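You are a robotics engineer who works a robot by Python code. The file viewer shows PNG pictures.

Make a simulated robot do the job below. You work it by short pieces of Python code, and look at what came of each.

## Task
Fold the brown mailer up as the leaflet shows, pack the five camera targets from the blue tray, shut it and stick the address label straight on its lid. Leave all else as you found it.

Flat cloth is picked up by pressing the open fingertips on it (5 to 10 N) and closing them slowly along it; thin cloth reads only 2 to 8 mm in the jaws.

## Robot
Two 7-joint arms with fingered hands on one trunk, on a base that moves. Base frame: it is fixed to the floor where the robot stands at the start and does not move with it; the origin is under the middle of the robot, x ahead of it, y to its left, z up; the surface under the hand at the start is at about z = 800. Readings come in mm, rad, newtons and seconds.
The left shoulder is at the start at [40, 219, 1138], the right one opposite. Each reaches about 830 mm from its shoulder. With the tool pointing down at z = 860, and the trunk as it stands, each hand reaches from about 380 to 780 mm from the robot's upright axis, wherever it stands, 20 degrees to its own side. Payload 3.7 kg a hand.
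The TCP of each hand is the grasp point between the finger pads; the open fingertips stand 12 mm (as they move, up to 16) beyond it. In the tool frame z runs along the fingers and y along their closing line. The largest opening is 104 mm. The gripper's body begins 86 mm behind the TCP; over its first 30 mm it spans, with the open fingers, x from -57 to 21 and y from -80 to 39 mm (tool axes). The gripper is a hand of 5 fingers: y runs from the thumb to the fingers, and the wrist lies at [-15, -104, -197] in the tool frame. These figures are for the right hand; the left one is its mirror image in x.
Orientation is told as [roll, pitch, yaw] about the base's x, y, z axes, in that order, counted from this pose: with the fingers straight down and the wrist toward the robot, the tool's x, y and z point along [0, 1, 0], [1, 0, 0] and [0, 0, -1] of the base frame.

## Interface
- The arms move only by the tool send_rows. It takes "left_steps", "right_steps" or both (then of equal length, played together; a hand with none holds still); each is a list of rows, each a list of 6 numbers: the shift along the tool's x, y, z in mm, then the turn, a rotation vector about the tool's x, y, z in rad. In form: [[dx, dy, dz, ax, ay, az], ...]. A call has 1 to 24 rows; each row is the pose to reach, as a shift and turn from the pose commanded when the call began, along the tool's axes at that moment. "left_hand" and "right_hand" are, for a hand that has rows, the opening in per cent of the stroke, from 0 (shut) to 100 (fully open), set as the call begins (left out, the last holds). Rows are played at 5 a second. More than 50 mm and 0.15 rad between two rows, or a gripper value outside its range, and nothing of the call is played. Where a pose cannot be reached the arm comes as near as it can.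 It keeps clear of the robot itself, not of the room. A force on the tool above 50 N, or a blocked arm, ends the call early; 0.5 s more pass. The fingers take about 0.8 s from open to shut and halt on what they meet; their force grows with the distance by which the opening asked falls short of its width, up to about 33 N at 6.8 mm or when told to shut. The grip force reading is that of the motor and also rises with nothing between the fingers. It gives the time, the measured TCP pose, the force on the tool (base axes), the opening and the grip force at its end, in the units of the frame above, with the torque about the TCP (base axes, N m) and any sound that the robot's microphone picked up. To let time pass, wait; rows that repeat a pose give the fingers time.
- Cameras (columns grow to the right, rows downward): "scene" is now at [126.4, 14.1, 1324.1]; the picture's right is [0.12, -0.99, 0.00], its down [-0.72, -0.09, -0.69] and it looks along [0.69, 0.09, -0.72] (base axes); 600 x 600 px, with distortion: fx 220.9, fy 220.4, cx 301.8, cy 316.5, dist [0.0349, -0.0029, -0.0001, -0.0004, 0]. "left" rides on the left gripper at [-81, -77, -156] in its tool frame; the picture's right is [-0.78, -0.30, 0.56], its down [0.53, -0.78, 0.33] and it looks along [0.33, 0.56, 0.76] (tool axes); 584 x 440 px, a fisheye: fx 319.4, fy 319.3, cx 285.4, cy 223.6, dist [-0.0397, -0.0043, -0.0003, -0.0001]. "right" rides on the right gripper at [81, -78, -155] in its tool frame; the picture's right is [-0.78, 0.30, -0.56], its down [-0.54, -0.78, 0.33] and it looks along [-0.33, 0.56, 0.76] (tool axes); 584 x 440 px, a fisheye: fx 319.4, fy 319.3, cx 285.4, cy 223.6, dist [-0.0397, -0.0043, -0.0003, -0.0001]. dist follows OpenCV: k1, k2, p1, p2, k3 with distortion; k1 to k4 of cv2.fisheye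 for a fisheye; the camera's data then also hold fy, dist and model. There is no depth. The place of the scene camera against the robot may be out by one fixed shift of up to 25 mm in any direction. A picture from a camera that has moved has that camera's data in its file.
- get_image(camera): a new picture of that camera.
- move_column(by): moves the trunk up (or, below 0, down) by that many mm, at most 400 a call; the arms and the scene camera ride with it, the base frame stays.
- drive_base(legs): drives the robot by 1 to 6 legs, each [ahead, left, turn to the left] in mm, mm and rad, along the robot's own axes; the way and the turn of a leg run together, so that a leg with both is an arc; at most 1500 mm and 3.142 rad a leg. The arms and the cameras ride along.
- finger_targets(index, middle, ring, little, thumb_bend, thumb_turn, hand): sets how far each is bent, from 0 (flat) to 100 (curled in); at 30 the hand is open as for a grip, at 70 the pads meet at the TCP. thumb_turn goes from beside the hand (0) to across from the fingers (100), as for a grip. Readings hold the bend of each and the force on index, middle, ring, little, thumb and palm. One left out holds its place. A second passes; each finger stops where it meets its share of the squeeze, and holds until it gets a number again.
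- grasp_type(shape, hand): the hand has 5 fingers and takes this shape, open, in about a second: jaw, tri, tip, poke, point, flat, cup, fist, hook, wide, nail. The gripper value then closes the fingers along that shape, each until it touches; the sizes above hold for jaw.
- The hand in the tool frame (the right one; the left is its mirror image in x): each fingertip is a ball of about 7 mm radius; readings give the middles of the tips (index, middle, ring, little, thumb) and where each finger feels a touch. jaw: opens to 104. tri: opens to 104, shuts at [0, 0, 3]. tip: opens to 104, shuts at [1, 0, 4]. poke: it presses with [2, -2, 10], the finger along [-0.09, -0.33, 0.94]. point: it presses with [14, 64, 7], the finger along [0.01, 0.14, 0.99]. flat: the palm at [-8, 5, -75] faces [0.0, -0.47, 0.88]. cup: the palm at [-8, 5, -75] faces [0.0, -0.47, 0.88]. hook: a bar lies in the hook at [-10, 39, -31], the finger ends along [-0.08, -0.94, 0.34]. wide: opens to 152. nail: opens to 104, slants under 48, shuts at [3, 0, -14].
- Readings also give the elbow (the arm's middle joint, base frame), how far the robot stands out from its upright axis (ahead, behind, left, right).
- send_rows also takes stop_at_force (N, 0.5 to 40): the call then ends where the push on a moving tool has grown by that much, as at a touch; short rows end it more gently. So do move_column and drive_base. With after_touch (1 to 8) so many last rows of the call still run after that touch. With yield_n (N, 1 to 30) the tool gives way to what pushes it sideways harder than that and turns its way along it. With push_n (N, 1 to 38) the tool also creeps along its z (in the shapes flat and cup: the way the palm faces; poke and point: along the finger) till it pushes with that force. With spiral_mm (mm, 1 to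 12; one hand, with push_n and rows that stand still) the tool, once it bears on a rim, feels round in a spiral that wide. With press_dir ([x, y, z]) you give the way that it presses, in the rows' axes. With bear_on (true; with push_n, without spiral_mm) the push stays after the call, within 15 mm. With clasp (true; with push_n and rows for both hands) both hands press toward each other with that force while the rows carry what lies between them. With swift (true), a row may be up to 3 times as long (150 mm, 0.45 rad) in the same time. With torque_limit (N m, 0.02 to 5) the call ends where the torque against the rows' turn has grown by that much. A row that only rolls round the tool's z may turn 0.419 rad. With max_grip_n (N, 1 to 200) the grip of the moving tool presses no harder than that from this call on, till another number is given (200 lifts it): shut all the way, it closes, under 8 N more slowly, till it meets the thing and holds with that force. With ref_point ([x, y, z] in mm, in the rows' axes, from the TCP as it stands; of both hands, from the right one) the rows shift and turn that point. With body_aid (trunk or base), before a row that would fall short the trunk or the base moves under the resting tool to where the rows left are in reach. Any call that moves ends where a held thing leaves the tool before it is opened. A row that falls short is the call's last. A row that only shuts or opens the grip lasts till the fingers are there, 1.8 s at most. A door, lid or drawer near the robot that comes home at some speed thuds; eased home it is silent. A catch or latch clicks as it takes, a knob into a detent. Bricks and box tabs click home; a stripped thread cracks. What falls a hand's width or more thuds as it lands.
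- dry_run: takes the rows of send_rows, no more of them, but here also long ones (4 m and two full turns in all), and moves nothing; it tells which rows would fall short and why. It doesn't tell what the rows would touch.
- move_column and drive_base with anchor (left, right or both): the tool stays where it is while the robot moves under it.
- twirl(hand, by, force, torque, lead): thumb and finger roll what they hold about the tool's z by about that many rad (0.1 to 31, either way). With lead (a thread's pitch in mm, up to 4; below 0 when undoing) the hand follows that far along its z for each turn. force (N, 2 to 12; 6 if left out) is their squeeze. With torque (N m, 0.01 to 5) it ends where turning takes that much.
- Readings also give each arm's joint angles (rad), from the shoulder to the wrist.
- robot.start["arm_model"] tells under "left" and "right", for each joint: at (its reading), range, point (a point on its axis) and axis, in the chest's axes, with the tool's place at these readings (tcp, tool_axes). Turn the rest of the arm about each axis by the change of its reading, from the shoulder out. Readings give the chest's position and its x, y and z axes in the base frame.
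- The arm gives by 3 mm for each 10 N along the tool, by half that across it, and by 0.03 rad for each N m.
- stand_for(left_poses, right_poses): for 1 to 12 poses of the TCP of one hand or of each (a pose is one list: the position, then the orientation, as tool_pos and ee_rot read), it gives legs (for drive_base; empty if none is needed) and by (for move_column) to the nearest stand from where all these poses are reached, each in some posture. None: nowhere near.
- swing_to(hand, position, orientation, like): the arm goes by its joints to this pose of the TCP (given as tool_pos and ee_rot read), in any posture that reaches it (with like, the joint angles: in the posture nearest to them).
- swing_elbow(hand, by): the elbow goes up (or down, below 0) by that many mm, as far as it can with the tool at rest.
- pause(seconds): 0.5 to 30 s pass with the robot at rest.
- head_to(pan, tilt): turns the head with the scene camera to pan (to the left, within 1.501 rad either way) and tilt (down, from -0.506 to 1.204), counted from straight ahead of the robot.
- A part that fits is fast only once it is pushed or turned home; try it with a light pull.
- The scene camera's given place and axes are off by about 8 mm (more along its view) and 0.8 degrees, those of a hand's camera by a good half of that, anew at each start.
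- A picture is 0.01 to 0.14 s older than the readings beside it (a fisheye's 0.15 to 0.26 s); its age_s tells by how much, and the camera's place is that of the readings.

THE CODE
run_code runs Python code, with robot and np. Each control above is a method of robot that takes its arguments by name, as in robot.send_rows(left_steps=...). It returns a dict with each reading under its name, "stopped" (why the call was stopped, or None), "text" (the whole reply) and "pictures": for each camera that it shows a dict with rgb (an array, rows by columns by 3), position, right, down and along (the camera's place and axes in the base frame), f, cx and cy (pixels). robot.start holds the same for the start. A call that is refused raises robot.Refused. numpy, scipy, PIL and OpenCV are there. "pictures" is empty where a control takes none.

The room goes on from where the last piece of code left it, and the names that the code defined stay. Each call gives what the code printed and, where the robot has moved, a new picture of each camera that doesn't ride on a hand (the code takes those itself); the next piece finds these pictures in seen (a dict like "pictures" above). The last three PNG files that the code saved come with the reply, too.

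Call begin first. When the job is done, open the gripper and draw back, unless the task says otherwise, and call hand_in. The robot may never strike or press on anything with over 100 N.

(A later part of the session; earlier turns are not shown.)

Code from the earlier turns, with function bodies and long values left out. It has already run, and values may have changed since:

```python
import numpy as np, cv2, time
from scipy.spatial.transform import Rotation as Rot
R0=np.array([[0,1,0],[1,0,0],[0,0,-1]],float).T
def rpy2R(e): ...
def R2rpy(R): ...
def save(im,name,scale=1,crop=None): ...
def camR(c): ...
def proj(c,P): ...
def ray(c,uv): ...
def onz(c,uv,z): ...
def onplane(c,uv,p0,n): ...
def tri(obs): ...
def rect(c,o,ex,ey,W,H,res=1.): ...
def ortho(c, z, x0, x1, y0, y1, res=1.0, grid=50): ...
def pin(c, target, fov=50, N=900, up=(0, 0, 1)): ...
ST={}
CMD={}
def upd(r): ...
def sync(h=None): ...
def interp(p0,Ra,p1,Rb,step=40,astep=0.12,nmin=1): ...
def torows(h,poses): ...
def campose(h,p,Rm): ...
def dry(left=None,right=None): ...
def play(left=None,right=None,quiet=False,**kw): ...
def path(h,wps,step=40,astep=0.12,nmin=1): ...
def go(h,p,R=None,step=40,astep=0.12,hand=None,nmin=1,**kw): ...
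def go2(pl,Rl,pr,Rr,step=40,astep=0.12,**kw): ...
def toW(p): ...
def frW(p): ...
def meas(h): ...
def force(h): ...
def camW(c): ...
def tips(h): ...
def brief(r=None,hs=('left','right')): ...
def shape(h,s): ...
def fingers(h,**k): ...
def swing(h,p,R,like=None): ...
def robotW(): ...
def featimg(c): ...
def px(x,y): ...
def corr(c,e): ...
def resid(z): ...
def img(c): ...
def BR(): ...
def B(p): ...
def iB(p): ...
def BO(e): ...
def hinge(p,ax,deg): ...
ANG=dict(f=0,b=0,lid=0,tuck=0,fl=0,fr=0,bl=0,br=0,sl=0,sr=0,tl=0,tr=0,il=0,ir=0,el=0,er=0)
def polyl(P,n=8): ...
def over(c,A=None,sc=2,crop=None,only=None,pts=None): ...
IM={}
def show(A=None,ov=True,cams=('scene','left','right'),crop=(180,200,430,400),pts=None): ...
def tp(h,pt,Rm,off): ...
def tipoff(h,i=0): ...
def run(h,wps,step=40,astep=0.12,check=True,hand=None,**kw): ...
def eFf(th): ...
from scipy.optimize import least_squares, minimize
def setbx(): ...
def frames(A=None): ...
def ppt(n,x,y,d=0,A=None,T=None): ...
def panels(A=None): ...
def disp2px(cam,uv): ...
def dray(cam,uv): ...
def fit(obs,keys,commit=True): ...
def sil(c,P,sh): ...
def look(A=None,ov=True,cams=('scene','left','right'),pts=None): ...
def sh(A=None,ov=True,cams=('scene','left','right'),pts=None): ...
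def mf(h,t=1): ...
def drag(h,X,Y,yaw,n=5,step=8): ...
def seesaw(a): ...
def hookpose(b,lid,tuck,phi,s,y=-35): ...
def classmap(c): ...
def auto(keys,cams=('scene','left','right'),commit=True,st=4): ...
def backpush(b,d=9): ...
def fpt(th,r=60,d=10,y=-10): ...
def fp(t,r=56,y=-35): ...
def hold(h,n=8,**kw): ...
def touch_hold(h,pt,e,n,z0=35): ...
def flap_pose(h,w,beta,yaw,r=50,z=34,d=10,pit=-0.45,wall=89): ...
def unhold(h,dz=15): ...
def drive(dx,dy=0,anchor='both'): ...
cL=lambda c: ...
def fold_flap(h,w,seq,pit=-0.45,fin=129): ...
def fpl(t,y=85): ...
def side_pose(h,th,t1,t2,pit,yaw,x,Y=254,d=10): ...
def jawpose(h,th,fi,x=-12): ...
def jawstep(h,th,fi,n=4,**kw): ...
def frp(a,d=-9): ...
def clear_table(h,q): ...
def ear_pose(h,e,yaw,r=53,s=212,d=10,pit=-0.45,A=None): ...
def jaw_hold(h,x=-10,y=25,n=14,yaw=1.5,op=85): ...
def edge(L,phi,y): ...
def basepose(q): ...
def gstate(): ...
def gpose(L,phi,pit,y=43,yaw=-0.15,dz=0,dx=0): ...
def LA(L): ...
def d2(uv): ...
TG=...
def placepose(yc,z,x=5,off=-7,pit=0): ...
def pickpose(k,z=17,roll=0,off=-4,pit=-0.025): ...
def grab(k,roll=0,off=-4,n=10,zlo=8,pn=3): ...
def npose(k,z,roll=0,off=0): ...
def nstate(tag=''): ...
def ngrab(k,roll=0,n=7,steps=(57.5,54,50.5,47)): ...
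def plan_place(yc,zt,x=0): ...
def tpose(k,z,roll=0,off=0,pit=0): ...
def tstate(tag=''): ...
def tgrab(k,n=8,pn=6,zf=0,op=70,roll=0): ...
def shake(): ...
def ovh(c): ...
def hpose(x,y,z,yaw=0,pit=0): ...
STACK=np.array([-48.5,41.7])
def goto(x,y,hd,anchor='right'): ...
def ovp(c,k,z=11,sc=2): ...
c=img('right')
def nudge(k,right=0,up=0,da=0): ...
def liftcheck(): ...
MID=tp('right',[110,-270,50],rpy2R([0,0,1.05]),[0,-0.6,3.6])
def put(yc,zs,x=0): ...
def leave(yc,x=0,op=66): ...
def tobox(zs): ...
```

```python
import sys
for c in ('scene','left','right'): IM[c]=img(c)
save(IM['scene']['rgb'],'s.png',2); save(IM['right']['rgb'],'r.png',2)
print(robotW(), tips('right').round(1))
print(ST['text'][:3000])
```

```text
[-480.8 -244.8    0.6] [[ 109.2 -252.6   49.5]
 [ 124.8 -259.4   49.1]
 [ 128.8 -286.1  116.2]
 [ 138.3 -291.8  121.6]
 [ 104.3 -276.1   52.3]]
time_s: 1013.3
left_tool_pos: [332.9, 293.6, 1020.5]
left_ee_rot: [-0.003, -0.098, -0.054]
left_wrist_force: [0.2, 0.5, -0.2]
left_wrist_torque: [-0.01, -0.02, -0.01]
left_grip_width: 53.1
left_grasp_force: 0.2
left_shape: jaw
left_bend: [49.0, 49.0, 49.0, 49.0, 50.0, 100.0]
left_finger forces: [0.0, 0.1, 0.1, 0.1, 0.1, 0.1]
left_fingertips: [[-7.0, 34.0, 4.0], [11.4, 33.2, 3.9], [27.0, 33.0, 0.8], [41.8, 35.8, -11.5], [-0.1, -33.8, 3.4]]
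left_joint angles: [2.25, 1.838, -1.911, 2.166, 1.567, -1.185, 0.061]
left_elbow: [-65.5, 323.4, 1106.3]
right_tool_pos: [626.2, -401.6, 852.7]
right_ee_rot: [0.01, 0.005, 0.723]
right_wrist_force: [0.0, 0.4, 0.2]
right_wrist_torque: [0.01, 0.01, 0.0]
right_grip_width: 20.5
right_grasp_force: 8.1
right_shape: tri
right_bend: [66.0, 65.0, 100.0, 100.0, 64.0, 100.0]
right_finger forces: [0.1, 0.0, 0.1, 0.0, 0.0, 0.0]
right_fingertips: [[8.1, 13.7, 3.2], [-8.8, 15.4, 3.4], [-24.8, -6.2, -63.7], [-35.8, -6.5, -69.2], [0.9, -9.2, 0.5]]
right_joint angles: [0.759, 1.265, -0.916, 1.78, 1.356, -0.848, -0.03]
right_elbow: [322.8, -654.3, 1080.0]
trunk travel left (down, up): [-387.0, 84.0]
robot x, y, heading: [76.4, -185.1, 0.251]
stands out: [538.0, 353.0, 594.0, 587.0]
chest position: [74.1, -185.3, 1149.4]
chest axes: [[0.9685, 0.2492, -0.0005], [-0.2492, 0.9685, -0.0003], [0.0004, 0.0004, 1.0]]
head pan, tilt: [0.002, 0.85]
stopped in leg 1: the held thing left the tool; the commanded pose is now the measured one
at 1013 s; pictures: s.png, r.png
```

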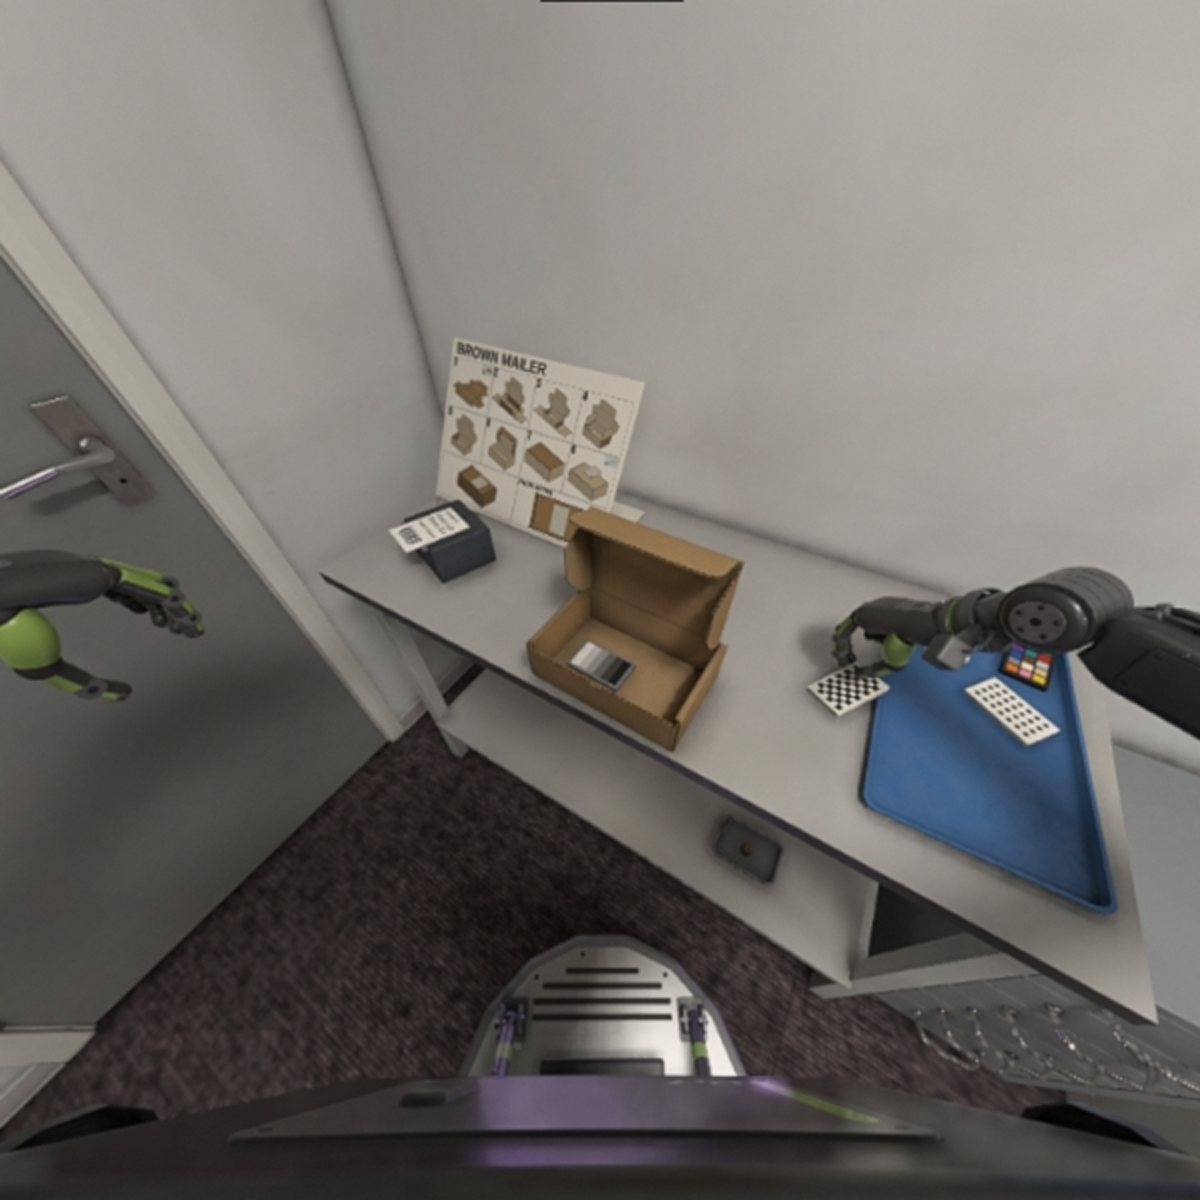

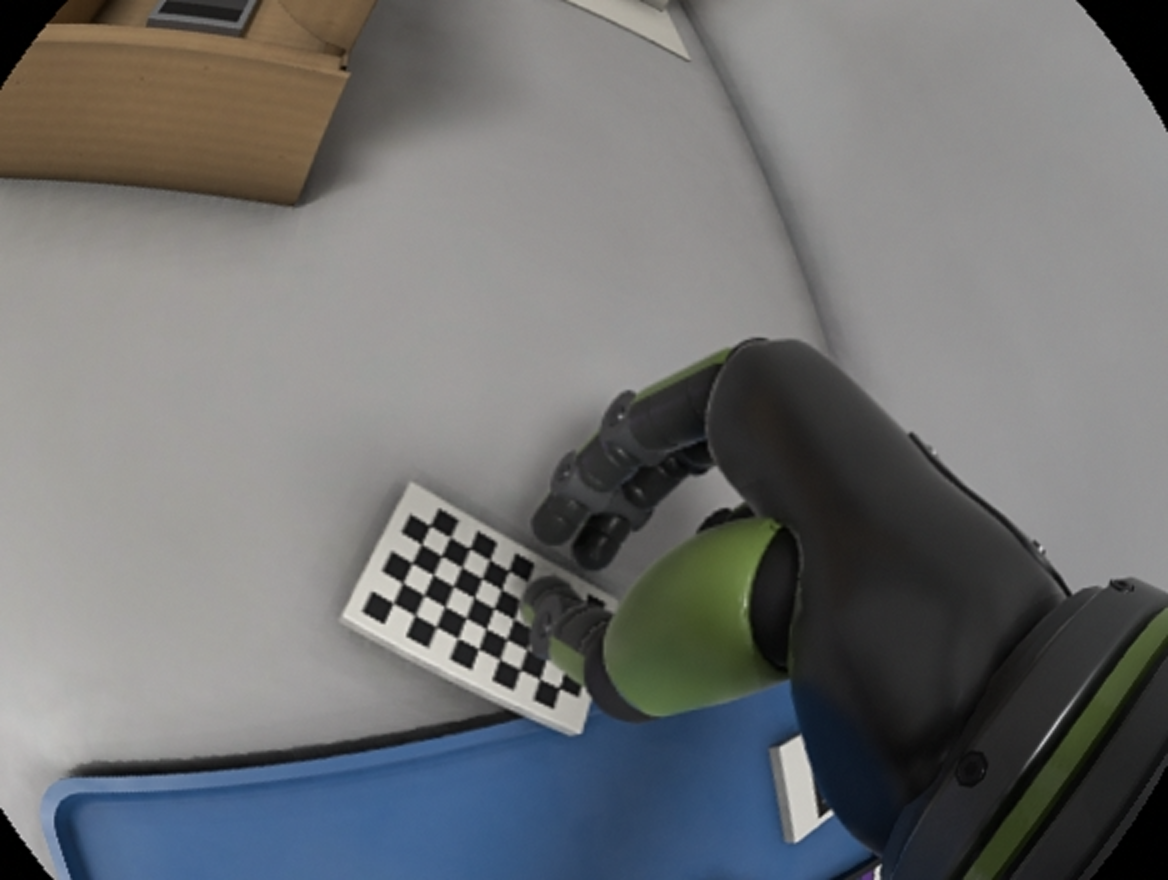

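```python
sync()
V=[]
p,Rm=CMD['right']
go('right',p+[22,-25,20],hand=75,step=15,quiet=True); upd(robot.pause(seconds=0.6)); V.append(img('right'))
go('right',p+[45,15,12],rpy2R([0,0,0.7]),step=15,quiet=True); upd(robot.pause(seconds=0.6)); V.append(img('right'))
brief(hs=('right',))
save(V[0]['rgb'],'a.png',2); save(V[1]['rgb'],'b.png',2)
```

```text
t=1017.5
 right p=[ 155.  -253.5   63.7] rpy=[-0.0, 0.0, 0.7] F=[ 1.2 -0.3 -0.1] w=77.1 ff=[0.0, 0.0, 0.1, 0.0, 0.0, 0.1] err=1.1
at 1017 s; pictures: scene, a.png, b.png
```

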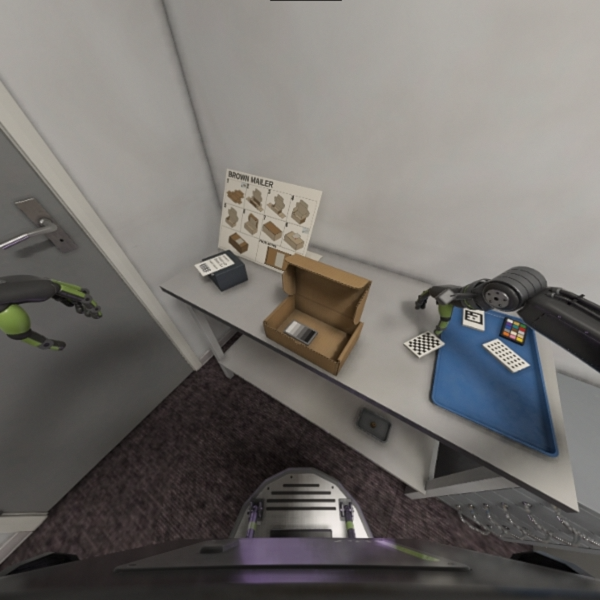

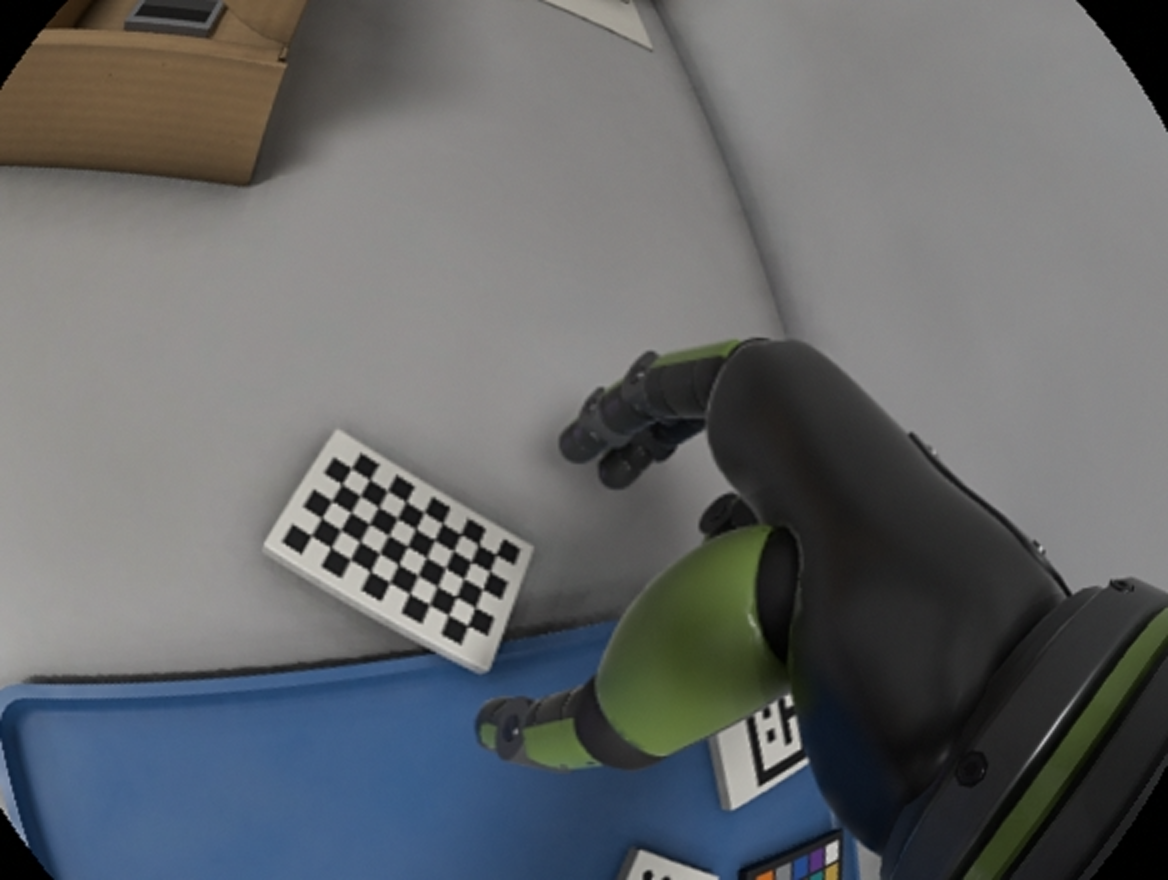

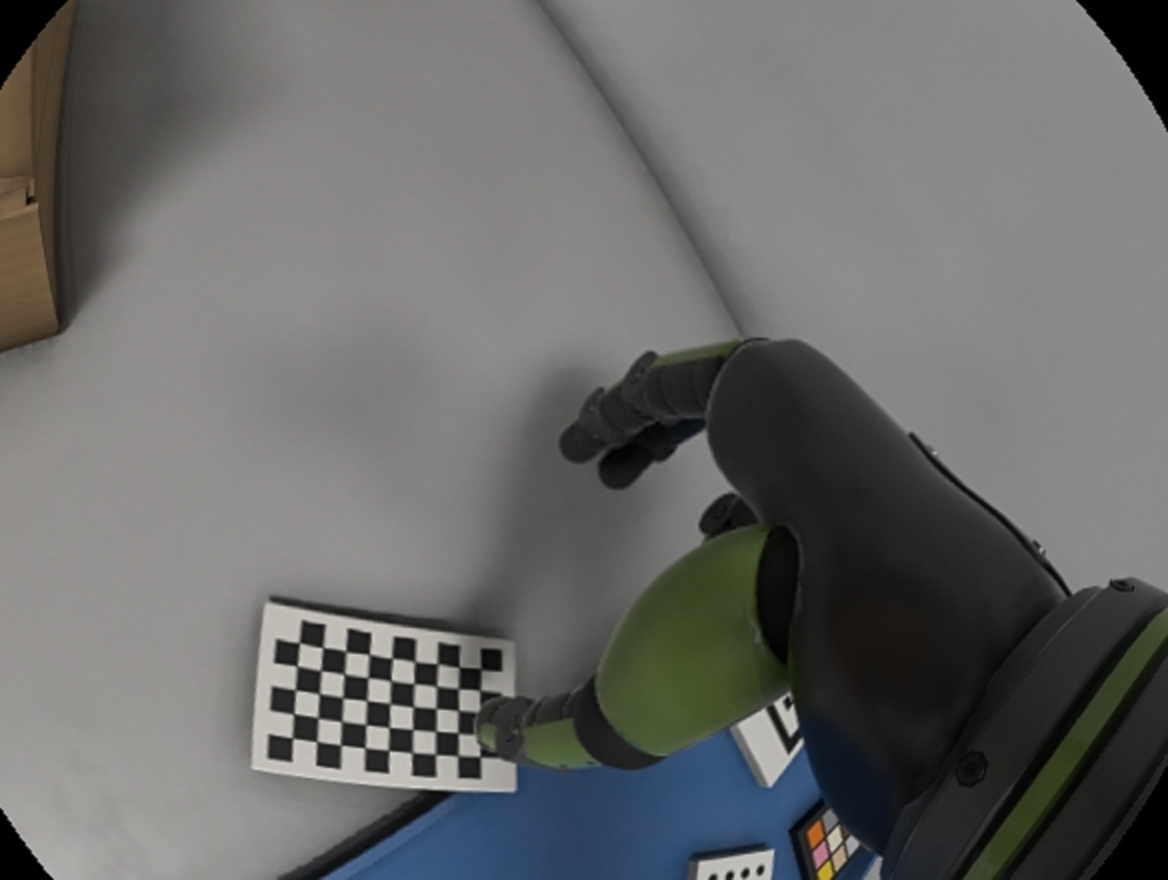

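```python
A_=[(337,429),(534,546),(486,669),(264,545)]
B_=[(267,602),(515,641),(517,792),(251,768)]
C=[]
for a,b in zip(A_,B_):
    P,e=tri([(V[0],d2(a)),(V[1],d2(b))]); C.append(P); print(P.round(1),np.round(e,1))
C=np.array(C); print([np.linalg.norm(C[i]-C[(i+1)%4]).round(1) for i in range(4)])
def platefit(obs,x0):
    L=np.array([[28,44.5,0],[28,-44.5,0],[-28,-44.5,0],[-28,44.5,0]])
    def res(z):
        Rm=Rot.from_euler('xyz',z[3:],degrees=True).as_matrix(); P=z[:3]+L@Rm.T; r=[]
        for c,uvs in obs:
            for i,uv in enumerate(uvs):
                if uv is not None: r+=list(proj(c,P[i])-d2(uv))
        return r
    s=least_squares(res,x0); Rm=Rot.from_euler('xyz',s.x[3:],degrees=True).as_matrix()
    print(s.x.round(1),'res',np.abs(s.fun).max().round(1)); print((s.x[:3]+L@Rm.T).round(1)); return s.x
PF=platefit([(V[0],A_),(V[1],B_)],[110,-270,15,0,0,60])
platefit([(V[0],A_)],PF);platefit([(V[1],B_)],PF);
```

```text
[  81.  -228.6    8.2] [0.3 0.3]
[ 157.3 -273.6   18.4] [0.3 0.3]
[ 127.4 -320.2   27.4] [0.2 0.2]
[  52.2 -275.7   15.5] [0.7 0.7]
[np.float64(89.2), np.float64(56.1), np.float64(88.2), np.float64(55.7)]
[ 104.6 -274.6   16.9   -7.2    8.    58.3] res 1.2
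[[  81.2 -228.4    7.4]
 [ 157.1 -273.5   18.5]
 [ 128.  -320.7   26.3]
 [  52.1 -275.6   15.2]]
[ 105.5 -274.2   15.3   -7.1    7.    58.5] res 0.4
[[  82.  -228.     6.4]
 [ 158.  -273.1   17.3]
 [ 128.9 -320.5   24.1]
 [  52.9 -275.4   13.2]]
[ 104.2 -274.4   17.3   -7.5    9.    58.2] res 0.2
[[  80.8 -228.4    7.2]
 [ 156.7 -273.4   18.7]
 [ 127.6 -320.4   27.5]
 [  51.6 -275.4   15.9]]
at 1017 s; pictures: none, as the robot has not moved
```

```python
Rp=Rot.from_euler('xyz',PF[3:],degrees=True).as_matrix()
def ppose(fw,lf,up): return tp('right',PF[:3]+Rp@[fw,lf,up],Rp@R0,[0,-0.6,3.6])
run('right',[ppose(3,3,42),ppose(3,3,16)],step=12,hand=67,stop_at_force=3,quiet=True)
upd(robot.pause(seconds=0.6)); brief(hs=('right',))
print(((tips('right')-PF[:3])@Rp).round(1))
c=img('right'); save(c['rgb'],'r.png',2)
uv=proj(c,PF[:3]+np.array([[28,44.5,0],[28,-44.5,0],[-28,-44.5,0],[-28,44.5,0]])@Rp.T); print(((uv+0.5)*2-0.5).round(0))
```

```text
t=1021.7
 right p=[ 102.7 -266.1   33.9] rpy=[-0.13, 0.14, 1.02] F=[0.9 0.4 0.6] w=71.3 ff=[0.0, 0.1, 0.0, 0.0, 0.0, 0.0] err=1.5
[[ 45.5  12.5  14.7]
 [ 45.3  -5.3  14.6]
 [ -4.  -20.7  73.5]
 [ -4.6 -31.6  81.2]
 [-39.6   4.   15.3]]
[[453. 458.]
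 [654. 586.]
 [612. 727.]
 [379. 612.]]
at 1022 s; pictures: scene, r.png
```

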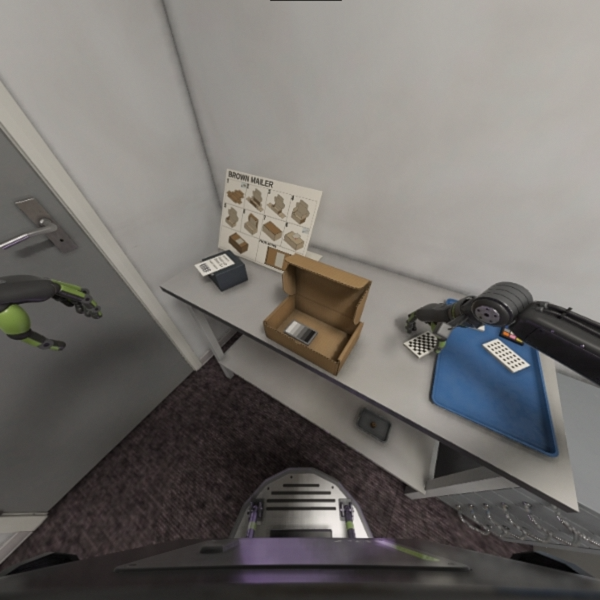

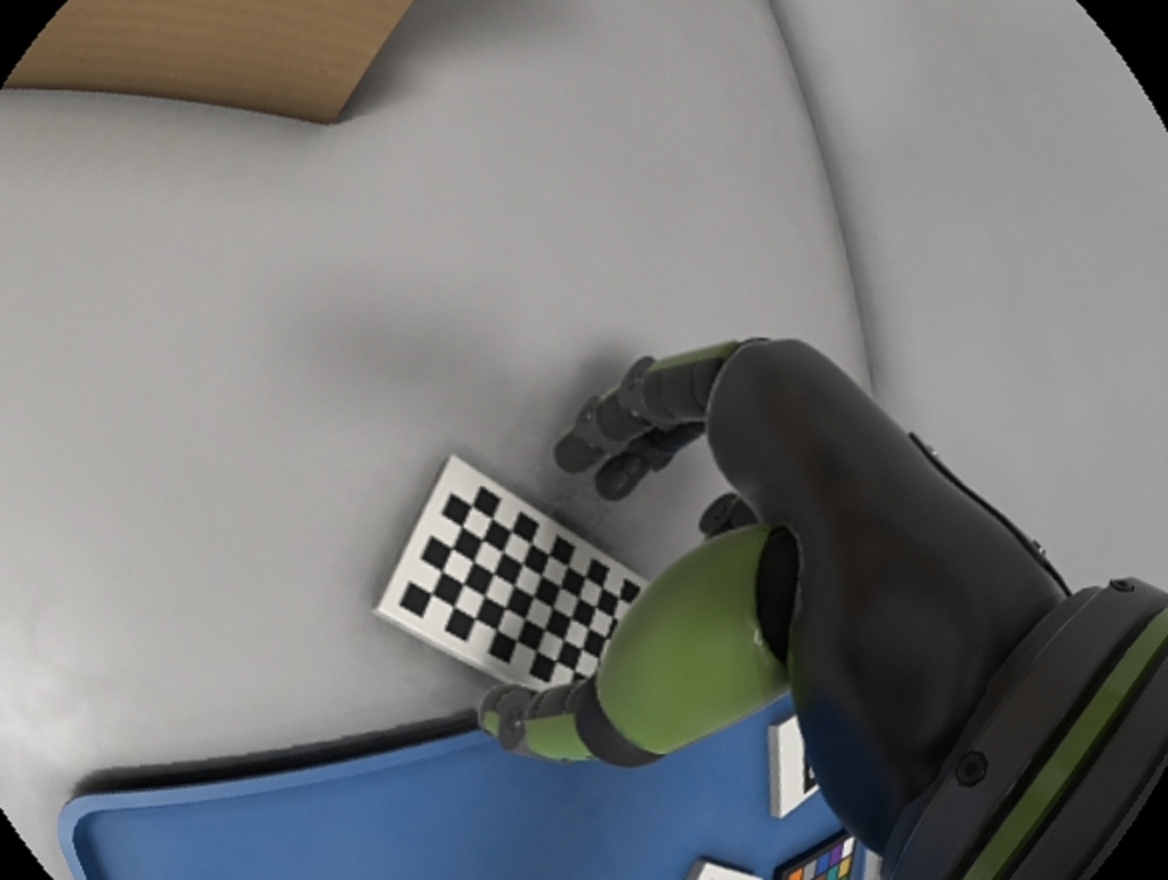

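```python
run('right',[ppose(3.5,3,-3.5)],step=2,stop_at_force=2,quiet=True,check=False)
tstate('down'); print(((tips('right')-PF[:3])@Rp)[[0,1,4]].round(1))
save(img('right')['rgb'],'r.png',2)
```

```text
STOPPED: stopped in row 10 (right hand): the force on the tool changed by as much as was asked; the commanded pose now lies on the row's line, as far along as the tool got
down w 71.2 F [-0.2  0.8 -1.2] ff 0.4 0.0 0.0 tipz [ 6.9  9.  20.4] rel touch [[4.4, 3.5, 8.4], None, None]
[[ 46.2  12.3  -2. ]
 [ 46.   -5.5  -2.1]
 [-38.9   3.8  -1.5]]
at 1024 s; pictures: scene, r.png
```

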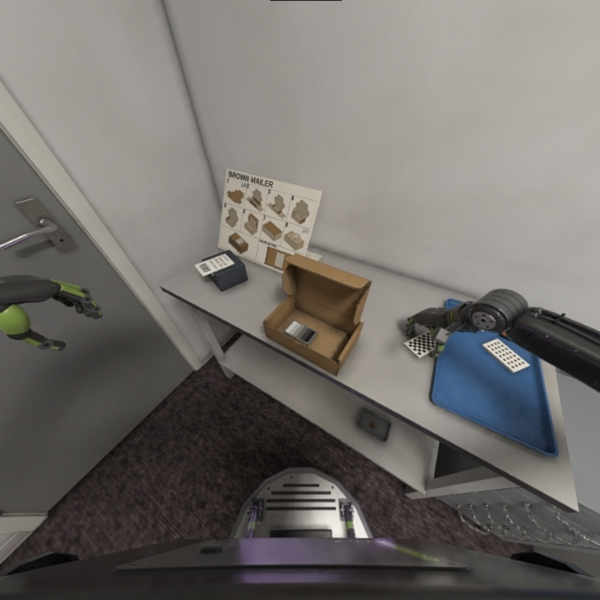

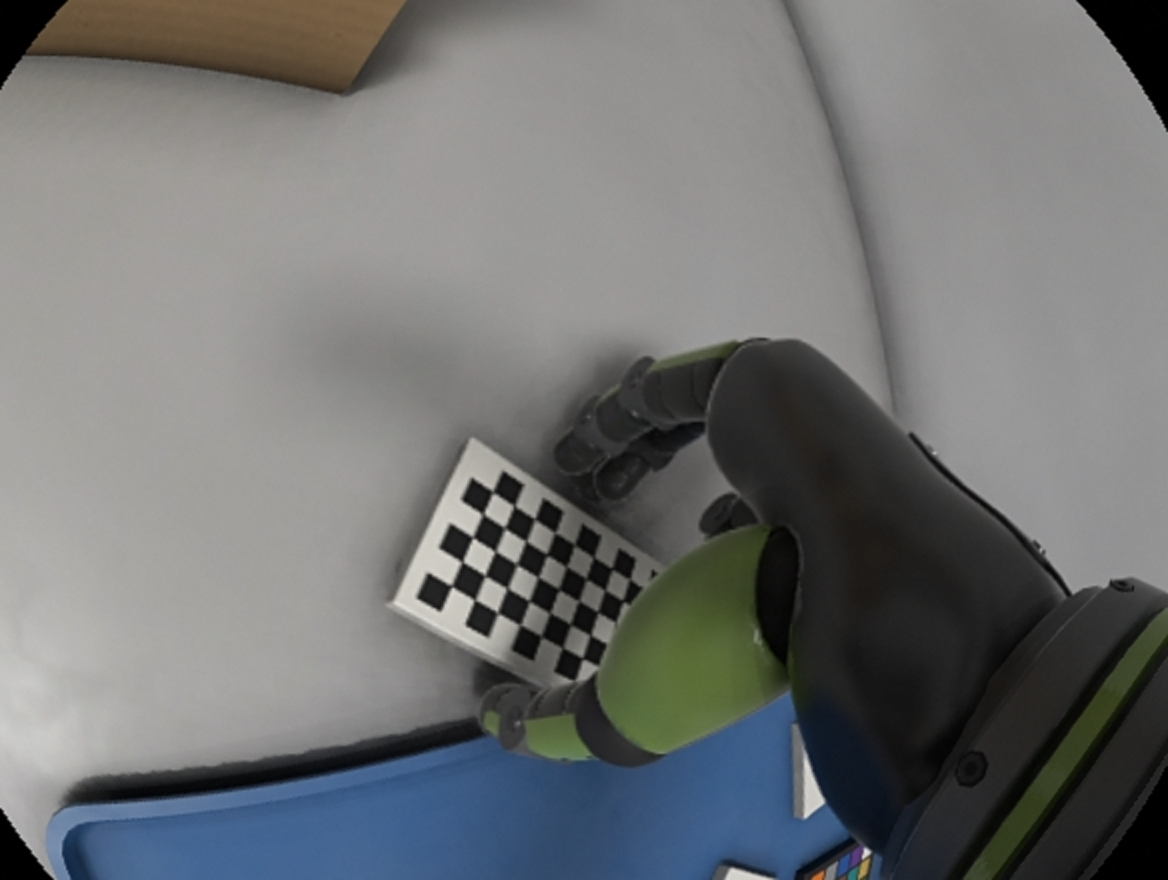

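```python
play(right=[ppose(2,3,-1.5)]*2+[ppose(1,2,-2)]*2,right_hand=59,quiet=True); tstate('narrow'); print(((tips('right')-PF[:3])@Rp)[[0,1,4]].round(1))
run('right',[ppose(0,1.5,-3.8)],step=1,stop_at_force=2,quiet=True,check=False); tstate('deep'); print(((tips('right')-PF[:3])@Rp)[[0,1,4]].round(1))
play(right=[CMD['right']]*7,right_hand=25,max_grip_n=8,quiet=True); tstate('shut'); print(((tips('right')-PF[:3])@Rp)[[0,1,4]].round(1))
save(ovh(img('right')),'r.png',2)
```

```text
narrow w 61.3 F [-0.1 -0.3  0.3] ff 0.0 0.1 0.1 tipz [10.1 12.6 22.7] rel touch [[4.4, 8.2, 8.0], None, None]
[[ 38.5  10.2  -0.2]
 [ 39.3  -7.5   0.3]
 [-36.9   1.1   0.9]]
deep w 61.5 F [0.7 0.5 0.9] ff 1.3 0.0 0.0 tipz [ 7.5 10.  20.7] rel touch [[3.9, 2.5, 8.0], None, None]
[[ 36.7  11.9  -2.9]
 [ 37.5  -5.8  -2.4]
 [-39.1   2.9  -1.2]]
shut w 50.2 F [-0.   0.7  0.1] ff 4.0 3.9 7.9 tipz [ 7.8  9.9 19.4] rel touch [[-0.4, -5.4, -0.6], [-0.8, -6.3, 0.2], [-0.2, 6.3, -0.4]]
[[ 31.5  12.7  -3.2]
 [ 31.9  -4.7  -3.1]
 [-35.5   3.1  -2.1]]
at 1028 s; pictures: scene, r.png
```

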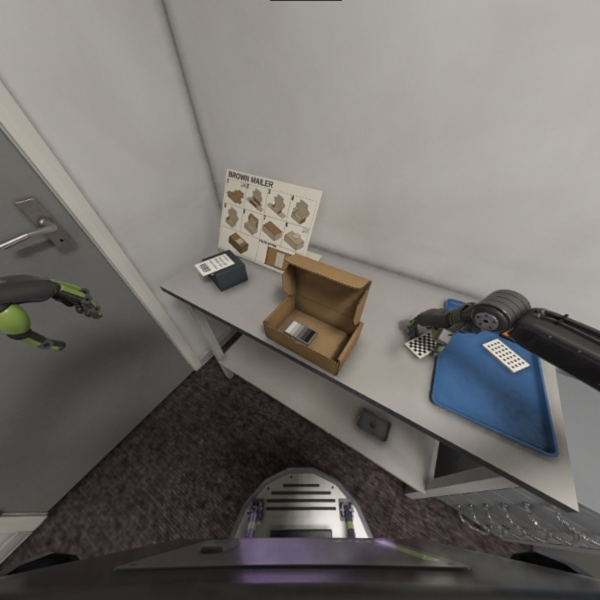

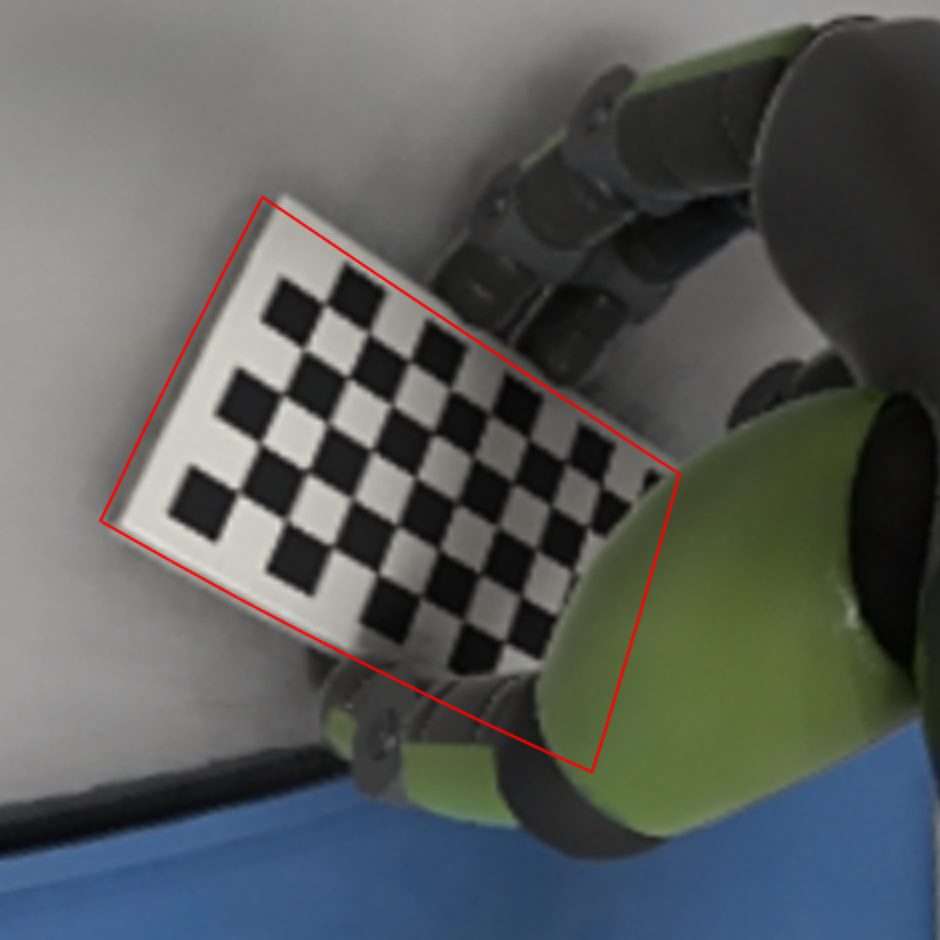

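```python
sync('right'); go('right',CMD['right'][0]+[0,0,12],step=3,quiet=True); tstate('up')
run('right',[tp('right',[85,-255,24],rpy2R([0,0,0.9]),[0,-0.6,3.6])],step=8,astep=0.05,quiet=True); upd(robot.pause(seconds=0.8)); tstate('level')
s=iB([*STACK,0]); print(s)
for yw in (0,0.3,0.5):
    P_=[hpose(-10,-225,55,yw),hpose(-40,-205,96,yw,-0.05),hpose(-55,-165,99,yw,-0.08),hpose(-55,s[1],99,yw,-0.08),hpose(-24,s[1],95,yw,-0.05),hpose(-9,s[1],82,yw),hpose(0,s[1],66,yw),hpose(0,s[1],18,yw)]
    print(yw,dry(right=P_)[:600])
save(ovh(img('right')),'r.png',2)
```

```text
up w 50.2 F [-0.2  0.6 -0.6] ff 4.0 3.8 7.8 tipz [20.3 22.5 30.9] rel touch [[-0.2, -4.9, -0.6], [-1.3, -5.1, 0.0], [0.1, 4.7, 0.4]]
level w 50.2 F [ 0.6 -0.5 -0.3] ff 4.0 3.8 7.7 tipz [24.5 24.7 24.8] rel touch [[0.6, -5.4, 0.8], [-0.7, -5.9, 0.2], [0.2, 4.4, 0.2]]
[-2. 38.  0.]
0 every row is in reach
right fingertips at the last pose, as now bent (base frame): [[616.0, -60.0, 819.0], [610.0, -77.0, 819.0], [570.0, -81.0, 888.0], [566.0, -92.0, 894.0], [551.0, -48.0, 820.0]]
0.3 right hand would fall short: row 2 (row 2: joint 4 at its end (1 is at the shoulder); short by 19.0 mm and 0.017 rad; another posture of the arm reaches the last pose; with body_aid the robot looks for a place from which the rows are in reach)
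right fingertips at the last pose, as now bent (base frame): [[615.0, -50.0, 819.0], [615.0, -68.0, 819.0], [577.0, -83.0, 888.0], [577.0, -95.0, 894.0], [549.0, -58.0, 820.0]]
0.5 right hand would fall short: row 2, 3 (row 2: joint 4 at its end (1 is at the shoulder); short by 25.0 mm and 0.017 rad; another posture of the arm reaches the last pose; with body_aid the robot looks for a place from which the rows are in reach)
right fingertips at the last pose, as now bent (base frame): [[613.0, -44.0, 819.0], [616.0, -61.0, 819.0], [582.0, -84.0, 888.0], [584.0, -96.0, 894.0], [549.0, -64.0, 820.0]]
at 1032 s; pictures: scene, r.png
```

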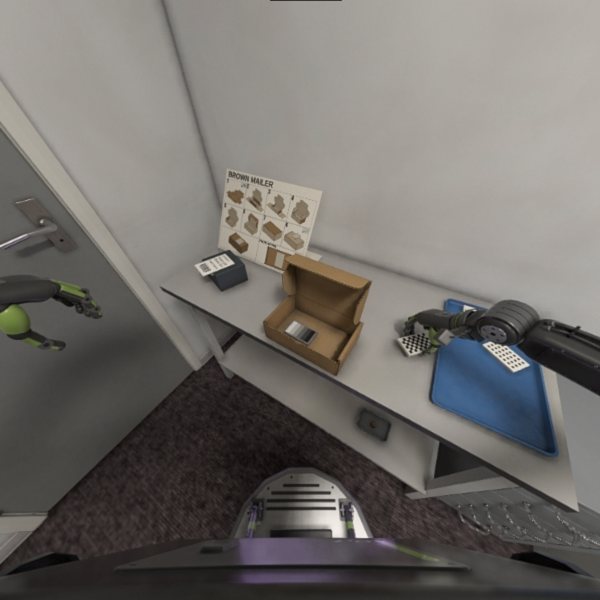

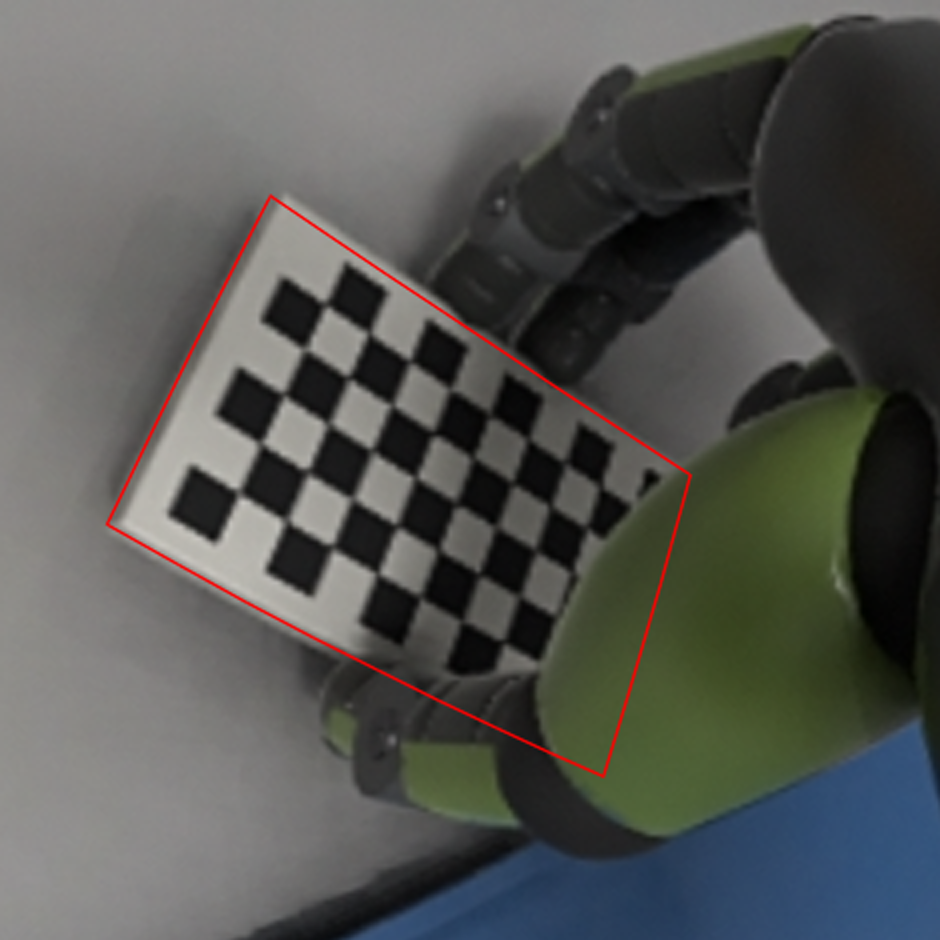

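```python
run('right',[tp('right',[30,-240,22],rpy2R([0,0,0.4]),[0,-0.6,3.6]),hpose(15,-225,22)],step=12,astep=0.06,quiet=True); upd(robot.pause(seconds=0.8)); tstate('beside')
look(); auto(['X','Y','yaw']); sh()
```

```text
beside w 50.3 F [-0.3  0.6 -0.8] ff 3.7 3.8 7.6 tipz [23.3 23.5 23.5] rel touch [[0.0, -5.2, 0.9], [0.0, -5.7, 0.1], [0.3, 4.2, -1.0]]
{'X': -47.5, 'Y': 3.7, 'yaw': 1.5} loss 23095 -> 22931
at 1036 s; pictures: scene, scene.png, left.png, right.png
```

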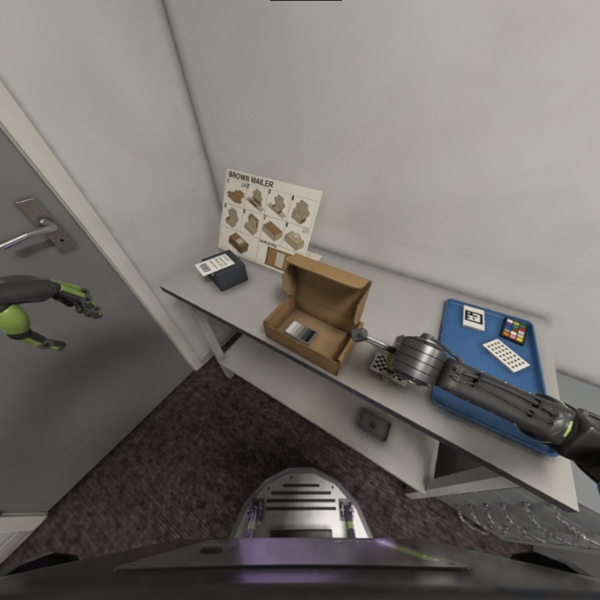

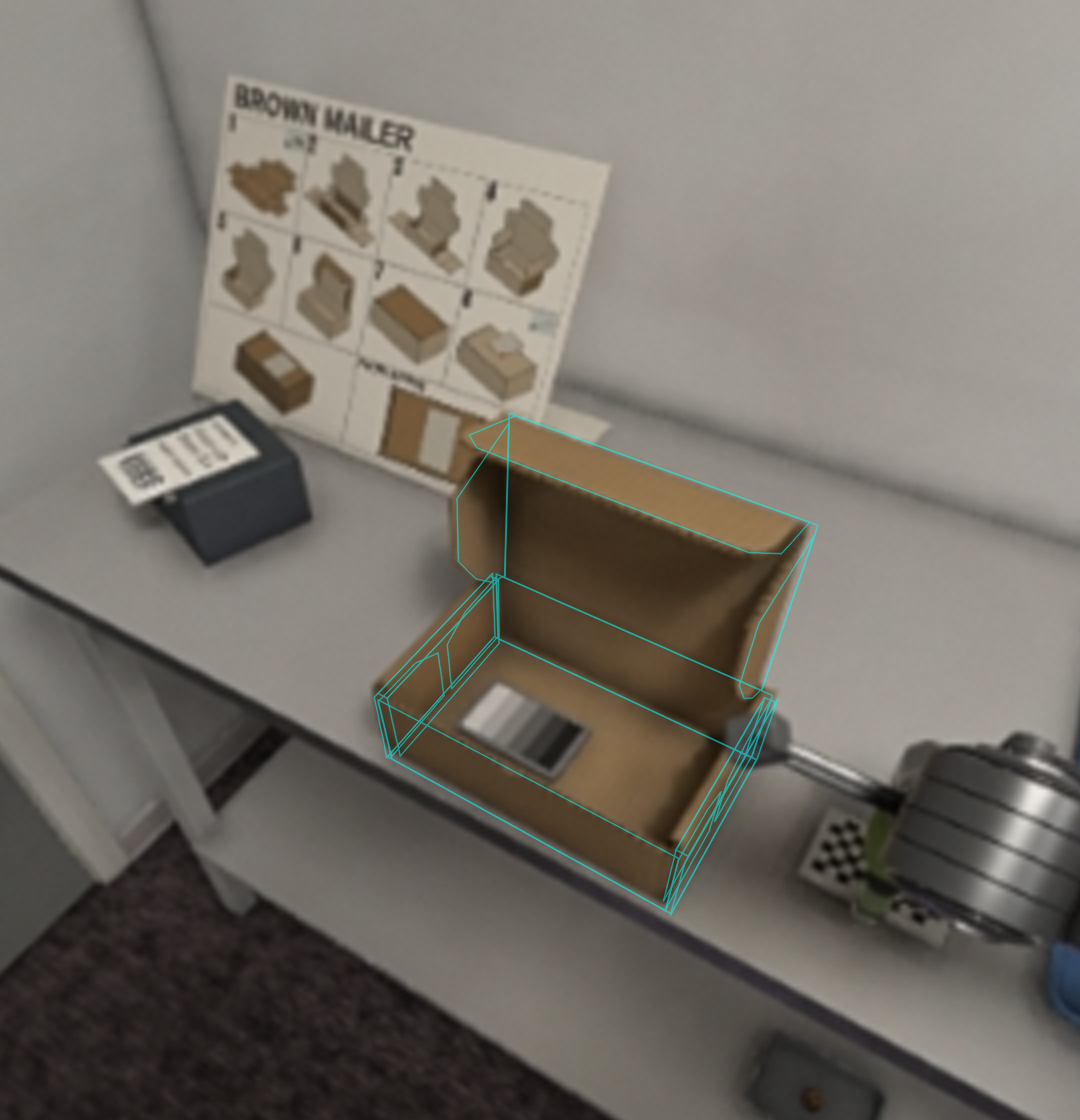

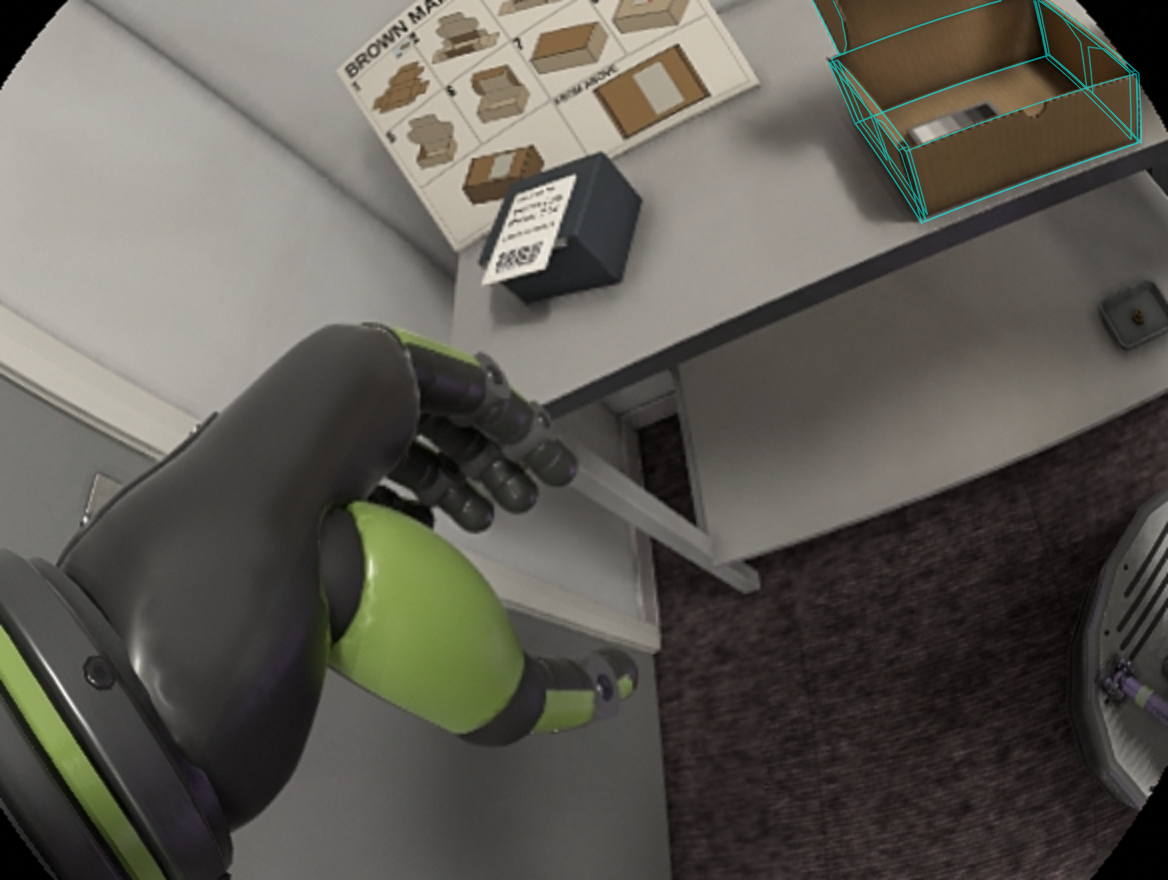

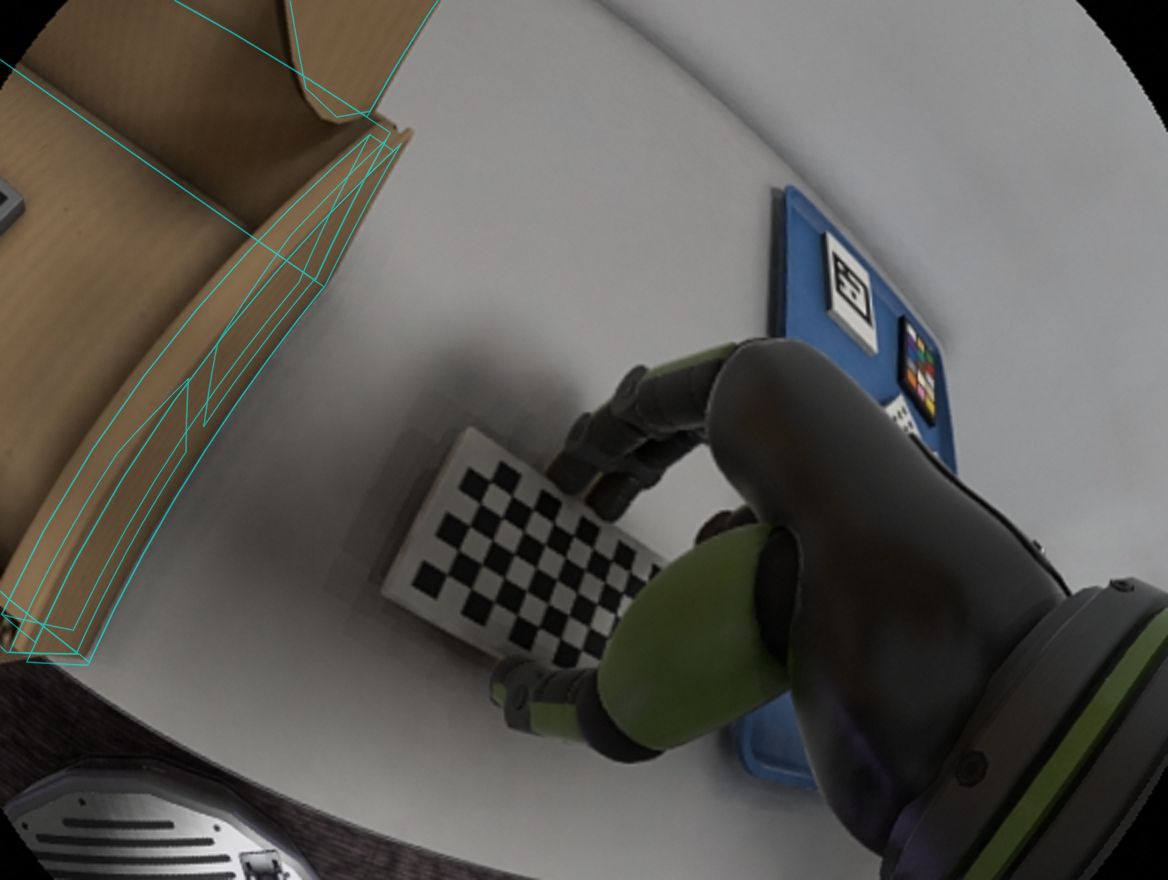

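```python
s=iB([*STACK,0]); print(s)
ok=put(s[1],11,s[0]); print(ok); brief(hs=('right',))
save(img('right')['rgb'],'r.png',2)
```

```text
[-0. 38.  0.]
in w 50.1 F [0.7 0.9 0.4] ff 3.7 4.1 7.8 tipz [66.1 66.  67.4] rel touch [[-1.2, -4.8, -0.2], [0.0, -4.8, 0.0], [0.4, 6.4, 1.1]]
STOPPED: stopped in row 7 (right hand): the force on the tool changed by as much as was asked; the commanded pose now lies on the row's line, as far along as the tool got
set w 50.0 F [-0.1  1.2  0.9] ff 3.7 4.4 8.0 tipz [18.2 18.1 19.5] rel touch [[-0.4, -5.7, 0.5], [0.2, -5.7, 0.6], [0.2, 5.5, 0.3]]
True
t=1049.5
 right p=[-45.5  41.3  22.1] rpy=[0.0, 0.0, 0.02] F=[-0.1  1.2  0.9] w=50.0 ff=[3.7, 4.4, 0.0, 0.0, 8.0, 0.0] err=0.0
at 1049 s; pictures: scene, r.png
```

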